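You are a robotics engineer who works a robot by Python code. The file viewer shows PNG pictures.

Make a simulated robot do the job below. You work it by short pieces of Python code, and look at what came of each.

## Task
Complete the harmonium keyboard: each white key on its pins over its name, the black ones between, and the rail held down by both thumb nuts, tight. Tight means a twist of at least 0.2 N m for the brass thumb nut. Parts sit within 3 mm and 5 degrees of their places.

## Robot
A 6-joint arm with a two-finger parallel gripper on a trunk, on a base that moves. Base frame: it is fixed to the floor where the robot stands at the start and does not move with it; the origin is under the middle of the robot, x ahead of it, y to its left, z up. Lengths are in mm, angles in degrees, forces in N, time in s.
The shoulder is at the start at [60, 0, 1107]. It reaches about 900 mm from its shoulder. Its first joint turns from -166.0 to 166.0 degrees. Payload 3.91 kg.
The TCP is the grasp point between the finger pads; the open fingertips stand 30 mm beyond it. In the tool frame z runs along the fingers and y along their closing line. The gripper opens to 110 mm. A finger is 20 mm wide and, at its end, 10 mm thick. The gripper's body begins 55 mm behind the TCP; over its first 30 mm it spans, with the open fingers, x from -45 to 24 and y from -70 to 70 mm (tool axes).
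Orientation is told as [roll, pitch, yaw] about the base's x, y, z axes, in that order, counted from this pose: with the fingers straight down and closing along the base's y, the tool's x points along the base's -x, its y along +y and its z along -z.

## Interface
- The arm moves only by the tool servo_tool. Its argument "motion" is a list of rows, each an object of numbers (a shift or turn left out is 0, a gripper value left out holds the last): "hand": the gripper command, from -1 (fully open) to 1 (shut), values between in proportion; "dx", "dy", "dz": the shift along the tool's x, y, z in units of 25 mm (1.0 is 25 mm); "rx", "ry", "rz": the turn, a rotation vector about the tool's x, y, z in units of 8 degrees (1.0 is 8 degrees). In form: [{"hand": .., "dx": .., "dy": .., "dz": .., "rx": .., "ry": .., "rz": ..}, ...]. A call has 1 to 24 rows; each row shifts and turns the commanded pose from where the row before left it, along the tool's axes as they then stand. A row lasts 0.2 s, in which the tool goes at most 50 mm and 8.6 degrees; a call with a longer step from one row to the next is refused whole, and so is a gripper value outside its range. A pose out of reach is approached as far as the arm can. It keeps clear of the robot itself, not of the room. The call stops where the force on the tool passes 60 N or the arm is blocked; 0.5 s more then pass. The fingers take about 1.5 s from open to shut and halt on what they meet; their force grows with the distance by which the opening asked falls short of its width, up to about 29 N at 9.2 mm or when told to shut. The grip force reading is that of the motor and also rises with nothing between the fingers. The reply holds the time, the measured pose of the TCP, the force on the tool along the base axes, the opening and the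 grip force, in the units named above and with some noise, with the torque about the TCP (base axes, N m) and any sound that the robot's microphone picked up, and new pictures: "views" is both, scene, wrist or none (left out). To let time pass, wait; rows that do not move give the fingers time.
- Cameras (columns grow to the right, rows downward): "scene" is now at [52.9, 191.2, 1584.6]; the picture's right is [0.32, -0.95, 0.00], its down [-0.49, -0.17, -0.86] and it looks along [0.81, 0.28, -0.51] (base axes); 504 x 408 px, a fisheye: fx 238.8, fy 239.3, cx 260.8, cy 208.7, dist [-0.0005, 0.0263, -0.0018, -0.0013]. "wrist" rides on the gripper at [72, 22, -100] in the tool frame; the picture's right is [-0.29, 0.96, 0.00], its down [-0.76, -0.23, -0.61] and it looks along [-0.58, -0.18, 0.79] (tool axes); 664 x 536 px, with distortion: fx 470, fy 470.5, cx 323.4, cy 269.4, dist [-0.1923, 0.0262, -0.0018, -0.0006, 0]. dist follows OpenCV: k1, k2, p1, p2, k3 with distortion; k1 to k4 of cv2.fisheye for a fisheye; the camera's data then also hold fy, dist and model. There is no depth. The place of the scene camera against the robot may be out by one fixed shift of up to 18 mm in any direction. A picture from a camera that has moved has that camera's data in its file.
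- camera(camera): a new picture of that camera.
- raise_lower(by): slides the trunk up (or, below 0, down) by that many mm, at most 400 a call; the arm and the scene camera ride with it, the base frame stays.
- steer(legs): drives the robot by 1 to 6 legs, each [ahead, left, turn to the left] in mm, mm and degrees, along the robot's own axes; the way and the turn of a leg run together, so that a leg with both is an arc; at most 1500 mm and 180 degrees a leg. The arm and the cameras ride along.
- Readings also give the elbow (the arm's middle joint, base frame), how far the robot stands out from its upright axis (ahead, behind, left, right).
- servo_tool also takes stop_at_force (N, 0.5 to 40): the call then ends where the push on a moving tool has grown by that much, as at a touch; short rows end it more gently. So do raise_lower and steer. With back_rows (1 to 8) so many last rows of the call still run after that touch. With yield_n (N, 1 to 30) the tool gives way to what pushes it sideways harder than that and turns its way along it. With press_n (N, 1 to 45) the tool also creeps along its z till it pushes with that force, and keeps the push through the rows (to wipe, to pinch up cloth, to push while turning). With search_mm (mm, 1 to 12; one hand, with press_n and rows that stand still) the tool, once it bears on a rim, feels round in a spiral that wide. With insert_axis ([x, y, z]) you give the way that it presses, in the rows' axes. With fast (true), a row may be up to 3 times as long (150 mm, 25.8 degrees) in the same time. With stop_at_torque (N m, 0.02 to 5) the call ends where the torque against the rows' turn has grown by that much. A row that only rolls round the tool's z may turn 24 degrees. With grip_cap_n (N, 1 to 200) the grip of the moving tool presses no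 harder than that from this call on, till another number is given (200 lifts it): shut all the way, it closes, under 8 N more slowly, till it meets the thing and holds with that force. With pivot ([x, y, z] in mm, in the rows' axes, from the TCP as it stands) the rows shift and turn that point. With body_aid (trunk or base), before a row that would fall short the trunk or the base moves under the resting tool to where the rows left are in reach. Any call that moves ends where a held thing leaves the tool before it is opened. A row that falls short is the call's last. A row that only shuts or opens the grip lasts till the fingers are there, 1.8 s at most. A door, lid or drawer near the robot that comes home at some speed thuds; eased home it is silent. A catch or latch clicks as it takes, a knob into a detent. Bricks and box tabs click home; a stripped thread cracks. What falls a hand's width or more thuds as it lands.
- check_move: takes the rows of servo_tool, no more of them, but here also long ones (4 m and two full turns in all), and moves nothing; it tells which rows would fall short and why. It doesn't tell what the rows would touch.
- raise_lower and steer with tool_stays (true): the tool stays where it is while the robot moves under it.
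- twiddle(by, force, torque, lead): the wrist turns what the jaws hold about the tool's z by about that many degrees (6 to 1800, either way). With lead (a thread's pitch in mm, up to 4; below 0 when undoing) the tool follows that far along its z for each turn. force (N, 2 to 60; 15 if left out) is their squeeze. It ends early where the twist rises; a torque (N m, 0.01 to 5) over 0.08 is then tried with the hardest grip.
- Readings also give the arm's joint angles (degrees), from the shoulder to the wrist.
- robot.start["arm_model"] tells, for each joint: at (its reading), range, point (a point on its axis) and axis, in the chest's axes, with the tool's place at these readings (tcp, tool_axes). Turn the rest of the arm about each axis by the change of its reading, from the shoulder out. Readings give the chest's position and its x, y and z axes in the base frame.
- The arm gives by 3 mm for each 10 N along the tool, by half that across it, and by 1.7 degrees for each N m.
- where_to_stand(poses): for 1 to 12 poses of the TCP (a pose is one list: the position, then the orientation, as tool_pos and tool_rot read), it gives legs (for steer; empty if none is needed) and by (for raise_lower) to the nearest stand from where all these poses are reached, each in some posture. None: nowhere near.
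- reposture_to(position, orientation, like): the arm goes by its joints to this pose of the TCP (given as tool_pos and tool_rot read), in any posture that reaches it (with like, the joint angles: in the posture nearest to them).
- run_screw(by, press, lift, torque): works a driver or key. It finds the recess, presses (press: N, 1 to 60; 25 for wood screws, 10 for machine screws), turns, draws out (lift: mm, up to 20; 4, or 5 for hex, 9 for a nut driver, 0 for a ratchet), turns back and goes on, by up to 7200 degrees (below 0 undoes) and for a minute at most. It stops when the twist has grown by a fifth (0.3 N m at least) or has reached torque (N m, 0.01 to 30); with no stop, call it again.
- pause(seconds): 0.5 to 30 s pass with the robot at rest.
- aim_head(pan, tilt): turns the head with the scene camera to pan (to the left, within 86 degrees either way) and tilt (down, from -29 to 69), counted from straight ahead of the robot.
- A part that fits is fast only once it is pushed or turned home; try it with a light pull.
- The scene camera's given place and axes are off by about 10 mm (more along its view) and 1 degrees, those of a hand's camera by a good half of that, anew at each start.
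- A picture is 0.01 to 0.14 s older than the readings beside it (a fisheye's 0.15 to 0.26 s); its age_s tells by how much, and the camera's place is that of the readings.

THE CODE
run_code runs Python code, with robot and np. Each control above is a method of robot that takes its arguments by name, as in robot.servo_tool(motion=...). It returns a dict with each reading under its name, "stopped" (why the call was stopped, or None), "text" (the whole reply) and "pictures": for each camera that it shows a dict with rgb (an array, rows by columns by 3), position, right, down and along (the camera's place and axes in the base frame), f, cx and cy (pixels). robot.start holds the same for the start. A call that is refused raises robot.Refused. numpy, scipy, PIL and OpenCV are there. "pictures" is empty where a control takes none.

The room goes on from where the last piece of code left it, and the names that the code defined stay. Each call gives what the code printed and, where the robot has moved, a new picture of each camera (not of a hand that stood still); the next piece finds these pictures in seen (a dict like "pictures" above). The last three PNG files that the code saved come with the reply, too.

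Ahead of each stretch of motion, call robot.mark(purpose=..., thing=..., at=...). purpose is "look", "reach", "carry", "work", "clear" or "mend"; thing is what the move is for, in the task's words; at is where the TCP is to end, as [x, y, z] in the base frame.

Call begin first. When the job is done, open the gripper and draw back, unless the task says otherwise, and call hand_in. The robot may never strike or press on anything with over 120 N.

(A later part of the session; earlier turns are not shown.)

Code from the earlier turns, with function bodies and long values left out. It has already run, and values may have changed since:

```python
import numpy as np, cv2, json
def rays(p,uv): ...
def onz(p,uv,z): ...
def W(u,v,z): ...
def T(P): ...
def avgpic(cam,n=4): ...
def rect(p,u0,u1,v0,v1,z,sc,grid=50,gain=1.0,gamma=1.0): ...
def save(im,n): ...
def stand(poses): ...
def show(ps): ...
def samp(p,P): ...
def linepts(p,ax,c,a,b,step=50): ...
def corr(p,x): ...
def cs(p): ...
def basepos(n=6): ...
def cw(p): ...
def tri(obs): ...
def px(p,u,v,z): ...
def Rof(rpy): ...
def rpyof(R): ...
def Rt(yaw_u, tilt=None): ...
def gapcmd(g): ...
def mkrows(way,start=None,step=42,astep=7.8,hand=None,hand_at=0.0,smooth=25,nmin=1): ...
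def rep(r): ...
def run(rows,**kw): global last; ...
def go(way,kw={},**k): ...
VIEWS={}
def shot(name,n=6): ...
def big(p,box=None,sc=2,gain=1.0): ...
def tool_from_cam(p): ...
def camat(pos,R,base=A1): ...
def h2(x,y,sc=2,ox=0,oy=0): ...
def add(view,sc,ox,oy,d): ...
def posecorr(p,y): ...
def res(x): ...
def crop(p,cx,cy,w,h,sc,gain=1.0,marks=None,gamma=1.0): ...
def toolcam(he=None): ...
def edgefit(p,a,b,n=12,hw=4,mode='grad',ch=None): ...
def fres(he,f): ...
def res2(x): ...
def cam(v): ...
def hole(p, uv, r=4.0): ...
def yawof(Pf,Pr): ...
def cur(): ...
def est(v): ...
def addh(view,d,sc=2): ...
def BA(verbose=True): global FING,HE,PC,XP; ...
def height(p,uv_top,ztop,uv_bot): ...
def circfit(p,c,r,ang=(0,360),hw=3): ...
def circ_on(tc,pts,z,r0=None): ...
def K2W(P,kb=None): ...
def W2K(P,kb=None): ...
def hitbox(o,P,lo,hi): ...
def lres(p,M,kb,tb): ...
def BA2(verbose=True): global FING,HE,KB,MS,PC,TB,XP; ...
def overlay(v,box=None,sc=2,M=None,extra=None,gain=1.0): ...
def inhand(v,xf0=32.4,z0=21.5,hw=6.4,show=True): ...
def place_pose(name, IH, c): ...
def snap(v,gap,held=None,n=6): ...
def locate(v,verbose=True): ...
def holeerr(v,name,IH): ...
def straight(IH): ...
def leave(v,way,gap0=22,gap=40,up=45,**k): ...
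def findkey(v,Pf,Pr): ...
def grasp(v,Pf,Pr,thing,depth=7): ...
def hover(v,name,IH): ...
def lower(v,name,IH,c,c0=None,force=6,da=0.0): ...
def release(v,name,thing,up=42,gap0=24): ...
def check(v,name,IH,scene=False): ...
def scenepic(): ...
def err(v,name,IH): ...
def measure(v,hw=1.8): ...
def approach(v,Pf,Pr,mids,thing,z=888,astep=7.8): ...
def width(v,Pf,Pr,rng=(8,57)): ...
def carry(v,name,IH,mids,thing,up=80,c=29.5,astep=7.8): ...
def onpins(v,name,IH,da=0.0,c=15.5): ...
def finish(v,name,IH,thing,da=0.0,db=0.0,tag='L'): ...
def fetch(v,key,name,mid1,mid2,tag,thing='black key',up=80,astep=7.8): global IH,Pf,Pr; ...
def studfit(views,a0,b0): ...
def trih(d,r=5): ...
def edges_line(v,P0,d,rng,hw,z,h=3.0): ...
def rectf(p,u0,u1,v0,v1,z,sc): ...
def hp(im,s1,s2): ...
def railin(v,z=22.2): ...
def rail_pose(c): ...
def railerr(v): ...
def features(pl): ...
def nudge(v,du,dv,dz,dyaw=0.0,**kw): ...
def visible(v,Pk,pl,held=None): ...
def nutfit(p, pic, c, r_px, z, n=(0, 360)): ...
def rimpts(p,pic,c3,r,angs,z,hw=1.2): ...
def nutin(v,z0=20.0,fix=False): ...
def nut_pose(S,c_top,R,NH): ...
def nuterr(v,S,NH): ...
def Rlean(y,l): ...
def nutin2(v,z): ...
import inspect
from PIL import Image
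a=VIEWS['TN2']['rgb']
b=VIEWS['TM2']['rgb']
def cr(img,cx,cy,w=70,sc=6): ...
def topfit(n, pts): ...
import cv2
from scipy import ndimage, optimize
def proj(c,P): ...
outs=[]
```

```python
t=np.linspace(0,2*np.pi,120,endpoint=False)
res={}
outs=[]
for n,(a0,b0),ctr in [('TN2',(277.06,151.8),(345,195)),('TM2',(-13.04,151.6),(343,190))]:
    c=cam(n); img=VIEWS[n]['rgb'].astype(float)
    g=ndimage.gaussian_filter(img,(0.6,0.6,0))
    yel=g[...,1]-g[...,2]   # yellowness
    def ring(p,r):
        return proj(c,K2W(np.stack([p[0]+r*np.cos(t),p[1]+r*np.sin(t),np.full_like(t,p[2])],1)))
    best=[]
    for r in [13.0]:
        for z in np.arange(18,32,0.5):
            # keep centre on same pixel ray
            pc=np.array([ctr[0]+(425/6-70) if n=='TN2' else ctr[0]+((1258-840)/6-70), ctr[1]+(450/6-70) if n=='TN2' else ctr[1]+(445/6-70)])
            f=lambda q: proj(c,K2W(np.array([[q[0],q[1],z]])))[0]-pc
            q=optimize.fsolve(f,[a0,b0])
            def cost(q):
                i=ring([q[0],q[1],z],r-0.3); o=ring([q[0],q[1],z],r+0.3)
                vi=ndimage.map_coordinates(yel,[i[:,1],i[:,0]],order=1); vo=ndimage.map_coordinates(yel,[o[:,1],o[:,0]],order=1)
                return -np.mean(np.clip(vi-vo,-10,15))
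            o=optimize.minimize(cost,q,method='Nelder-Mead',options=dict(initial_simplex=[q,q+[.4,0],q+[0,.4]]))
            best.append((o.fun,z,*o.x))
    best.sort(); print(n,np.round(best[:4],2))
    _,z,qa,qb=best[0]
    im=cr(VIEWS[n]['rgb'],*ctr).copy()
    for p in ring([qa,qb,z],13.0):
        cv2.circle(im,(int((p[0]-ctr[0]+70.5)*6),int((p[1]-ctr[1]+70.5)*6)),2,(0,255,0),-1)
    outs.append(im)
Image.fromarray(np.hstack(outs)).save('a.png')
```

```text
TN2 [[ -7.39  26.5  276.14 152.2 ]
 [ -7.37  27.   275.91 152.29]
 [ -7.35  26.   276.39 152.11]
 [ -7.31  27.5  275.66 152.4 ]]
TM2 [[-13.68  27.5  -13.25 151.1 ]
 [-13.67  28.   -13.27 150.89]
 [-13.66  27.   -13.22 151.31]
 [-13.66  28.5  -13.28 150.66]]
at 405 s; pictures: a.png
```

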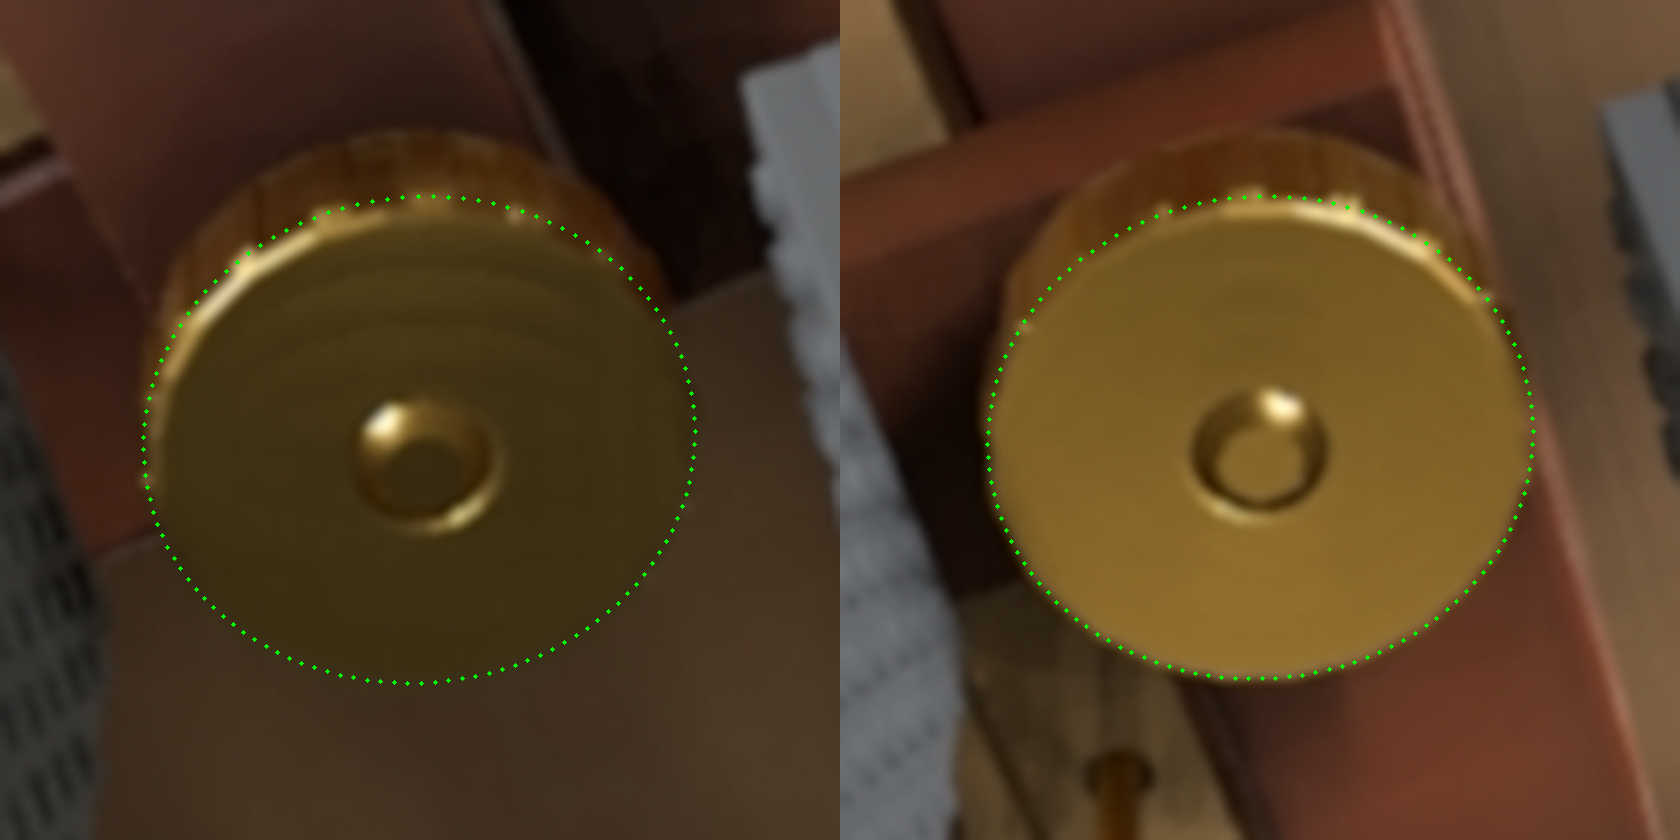

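```python
def camat(P,Rm):
    return dict(position=P+Rm@np.array([72,22,-100.]),right=Rm@np.array([-0.29,0.96,0]),down=Rm@np.array([-0.76,-0.23,-0.61]),along=Rm@np.array([-0.58,-0.18,0.79]),f=470,fy=470.5,cx=323.4,cy=269.4,dist=[-0.1923,0.0262,-0.0018,-0.0006,0])
for tgt,yw in [((560,600,1010),90),((560,520,990),90),((545,500,985),88),((540,490,1000),88),((560,480,990),95)]:
    P_=W(*tgt); Rm=Rt(yw); c=camat(P_,Rm)
    pts=np.array([W(449.3,722,880),W(739.4,722,880),W(460,570,857),W(730,570,857),P_+Rm@np.array([0,55,30]),P_+Rm@np.array([0,-55,30])])
    print(tgt,yw,np.round(proj(c,pts)).tolist())
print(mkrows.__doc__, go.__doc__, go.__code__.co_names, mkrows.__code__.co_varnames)
```

```text
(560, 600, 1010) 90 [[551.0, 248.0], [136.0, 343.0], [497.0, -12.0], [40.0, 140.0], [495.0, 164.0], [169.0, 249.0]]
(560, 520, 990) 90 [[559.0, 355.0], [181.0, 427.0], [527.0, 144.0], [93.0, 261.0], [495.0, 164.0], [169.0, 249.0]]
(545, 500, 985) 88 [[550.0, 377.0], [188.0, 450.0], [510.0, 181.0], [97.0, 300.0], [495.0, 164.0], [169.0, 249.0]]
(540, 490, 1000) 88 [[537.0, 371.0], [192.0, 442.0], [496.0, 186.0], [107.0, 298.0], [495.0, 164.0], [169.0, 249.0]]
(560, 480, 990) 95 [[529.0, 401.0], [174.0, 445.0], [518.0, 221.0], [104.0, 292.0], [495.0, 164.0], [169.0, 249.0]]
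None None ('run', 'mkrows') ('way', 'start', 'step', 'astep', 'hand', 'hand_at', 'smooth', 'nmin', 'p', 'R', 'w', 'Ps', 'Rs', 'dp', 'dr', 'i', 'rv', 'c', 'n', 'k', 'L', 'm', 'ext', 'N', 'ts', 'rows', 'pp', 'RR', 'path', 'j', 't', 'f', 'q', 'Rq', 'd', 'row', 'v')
at 405 s; pictures: none, as the robot has not moved
```

```python
from matplotlib.path import Path as MP_
```

```text
Traceback (most recent call last):
  File "code99", line 2, in <module>
    from matplotlib.path import Path as MP_
ModuleNotFoundError: No module named 'matplotlib'
at 405 s; pictures: none, as the robot has not moved
```

```python
for tgt,yw in [((570,670,1050),88),((560,650,1080),88),((560,640,1100),88),((575,660,1090),88),((560,630,1120),88)]:
    P_=W(*tgt); Rm=Rt(yw); c=camat(P_,Rm)
    pts=np.array([W(449.3,722,880),W(739.4,722,880),W(460,570,857),W(730,570,857)])
    q=proj(c,pts); ds=[]
    for s in (1,-1):
        F=np.array([P_+Rm@np.array([x,s*y,z]) for x in(-10,10) for y,z in((55,30),(65,30),(55,-55),(72,-55))])
        h=cv2.convexHull(proj(c,F).astype(np.float32))
        ds.append([round(-cv2.pointPolygonTest(h,tuple(map(float,p)),True)) for p in q[:2]])
    print(tgt,np.round(q).tolist(),ds)
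```

```text
(570, 670, 1050) [[540.0, 109.0], [121.0, 238.0], [457.0, -148.0], [30.0, 25.0]] [[24, 380], [393, 6]]
(560, 650, 1080) [[512.0, 125.0], [137.0, 240.0], [439.0, -106.0], [55.0, 48.0]] [[4, 364], [361, -8]]
(560, 640, 1100) [[505.0, 128.0], [151.0, 236.0], [436.0, -89.0], [74.0, 54.0]] [[3, 350], [353, -8]]
(575, 660, 1090) [[526.0, 101.0], [150.0, 218.0], [454.0, -125.0], [71.0, 24.0]] [[25, 349], [384, 9]]
(560, 630, 1120) [[498.0, 130.0], [163.0, 232.0], [434.0, -73.0], [91.0, 59.0]] [[2, 337], [346, 3]]
at 405 s; pictures: none, as the robot has not moved
```

```python
rd=VIEWS['TM2']['read']
from scipy.spatial.transform import Rotation as Rot
p0=np.array(rd['tool_pos']); R0c=Rot.from_euler('xyz',rd['tool_rot'],degrees=True).as_matrix()@np.diag([-1,1,-1.])
print(np.round(R0c,3)); print(np.round(Rt(87.7),3))
tg=W(555,585,1080)
way=[(p0+np.array([0,0,60.]),R0c),(tg,Rt(88))]
rows=mkrows(way,start=(p0,R0c),hand=-1,hand_at=0.25)
for r in rows: print({k:round(float(v),2) for k,v in r.items()})
print(robot.check_move(motion=rows)['text'])
```

```text
[[-0.474 -0.88   0.002]
 [-0.88   0.474 -0.003]
 [ 0.002 -0.003 -1.   ]]
[[-0.474 -0.88   0.   ]
 [-0.88   0.474  0.   ]
 [ 0.     0.    -1.   ]]
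{'dx': 0.0, 'dy': -0.0, 'dz': -0.76, 'rx': 0.0, 'ry': 0.0, 'rz': 0.0}
{'dx': 0.09, 'dy': -0.08, 'dz': -1.45, 'rx': 0.0, 'ry': 0.0, 'rz': 0.0}
{'dx': 0.8, 'dy': -0.69, 'dz': -0.95, 'rx': -0.0, 'ry': -0.0, 'rz': -0.01, 'hand': -1.0}
{'dx': 0.97, 'dy': -0.84, 'dz': -0.83, 'rx': -0.0, 'ry': -0.0, 'rz': -0.01, 'hand': -1.0}
{'dx': 0.97, 'dy': -0.84, 'dz': -0.83, 'rx': -0.0, 'ry': -0.0, 'rz': -0.01, 'hand': -1.0}
{'dx': 0.97, 'dy': -0.83, 'dz': -0.83, 'rx': -0.0, 'ry': -0.0, 'rz': -0.01, 'hand': -1.0}
{'dx': 0.97, 'dy': -0.83, 'dz': -0.83, 'rx': -0.0, 'ry': -0.0, 'rz': -0.01, 'hand': -1.0}
{'dx': 0.48, 'dy': -0.42, 'dz': -0.42, 'rx': -0.0, 'ry': -0.0, 'rz': -0.0, 'hand': -1.0}
every row is in reach
at 405 s; pictures: scene, wrist
```

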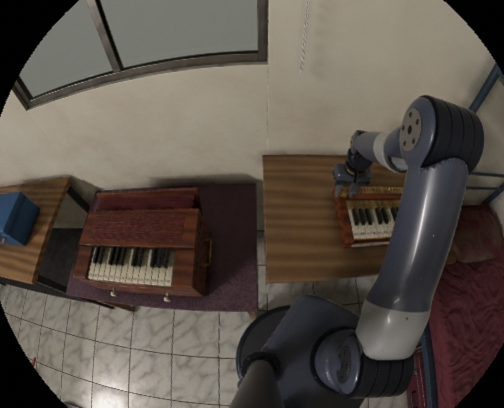

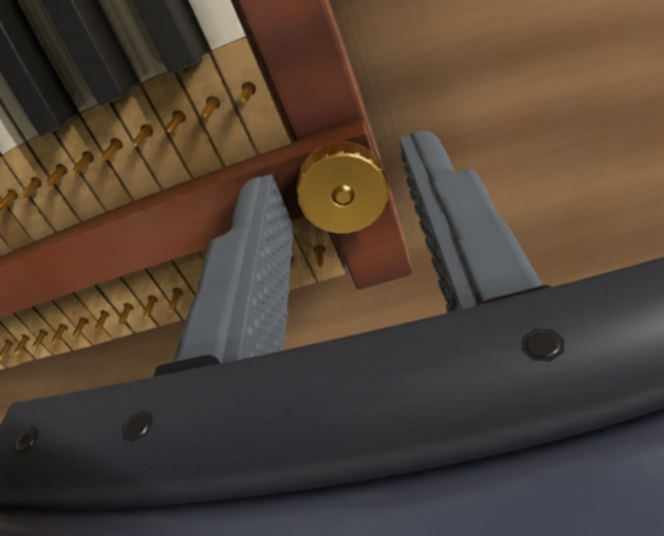

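```python
for r in rows: r['hand']=-1.0
robot.mark(purpose="clear",thing="left thumb nut",at=[float(x) for x in tg])
r=robot.servo_tool(motion=rows,views="both")
print(r['text'])
ims=[robot.camera(camera='wrist')['pictures']['wrist']['rgb'].astype(float) for _ in range(4)]
fin=np.clip(np.mean(ims,0),0,255).astype(np.uint8)
Image.fromarray(fin[::-1,::-1]).resize((1660,1340),Image.LANCZOS).save('a.png')
```

```text
t: 407.6
tool_pos: [757.0, 283.0, 1078.5]
tool_rot: [0.3, -0.4, 62.2]
ft_force: [0.0, 0.2, -0.4]
wrist_torque: [0.01, 0.02, 0.0]
finger_gap: 109.6
grasp_force: 0.0
joint angles: [-6.4, 24.1, 0.0, 90.6, 0.5, 65.1, -28.0]
elbow: [518.3, 113.1, 1448.4]
joints allow a turn about the tool's z of: [200.0, -140.0]
trunk travel left (down, up): [-547.0, 43.0]
robot x, y, heading: [358.9, 19.2, 28.3]
stands out: [524.0, 296.0, 296.0, 296.0]
chest position: [362.5, 17.4, 1107.1]
chest axes: [[0.8818, 0.4716, -0.0007], [-0.4716, 0.8818, -0.0005], [0.0003, 0.0008, 1.0]]
head pan, tilt: [34.9, 59.9]
at 408 s; pictures: scene, wrist, a.png
```

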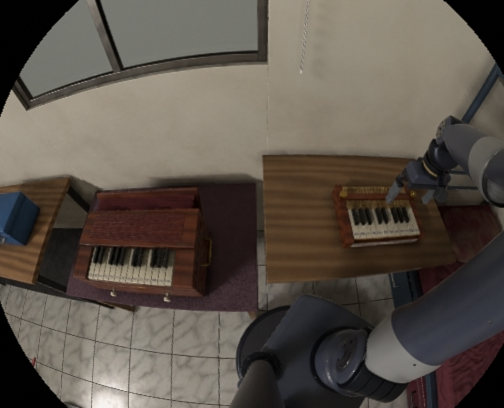

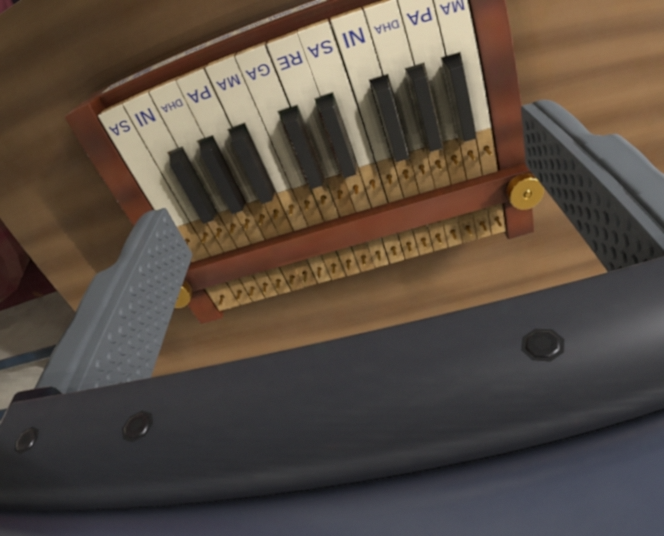

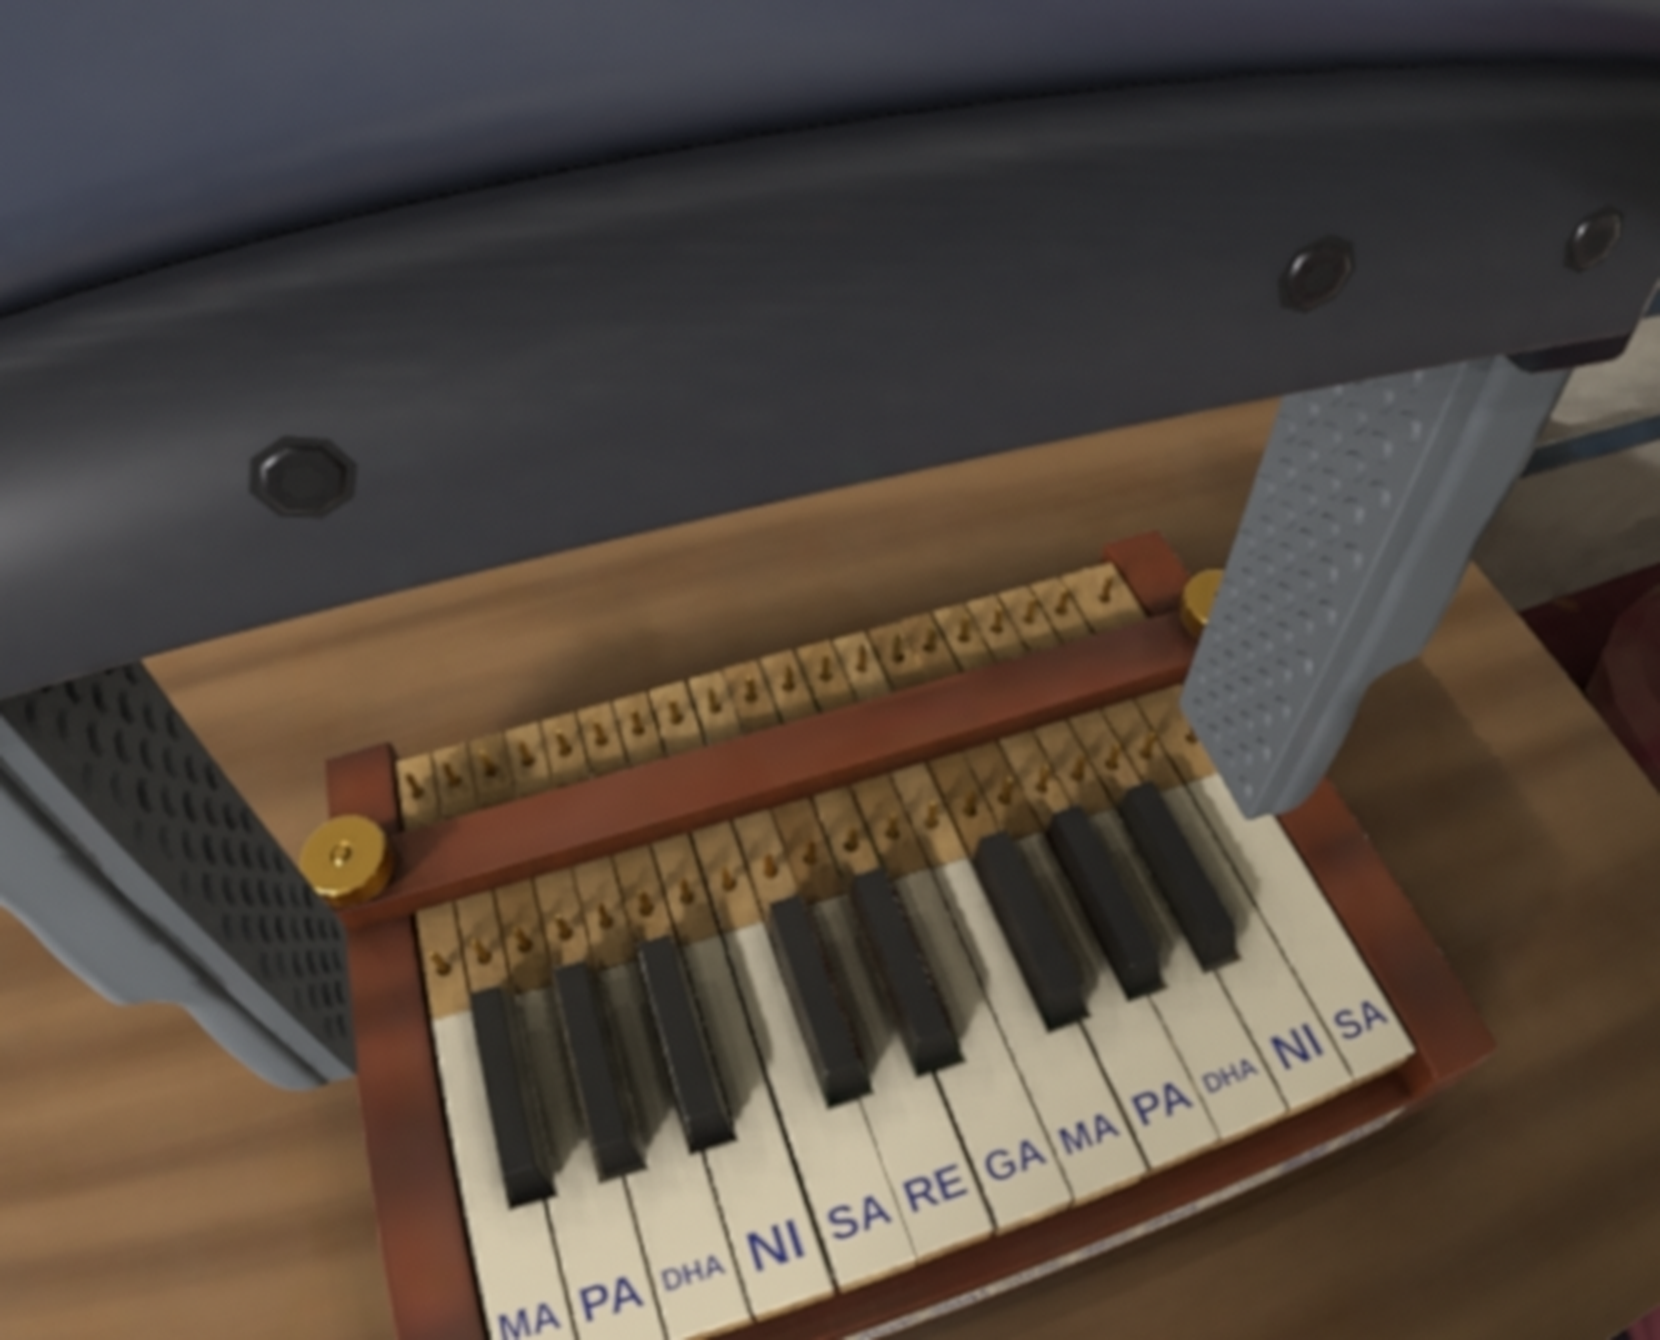

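Request:
hand_in()

```text
Handed in.
```

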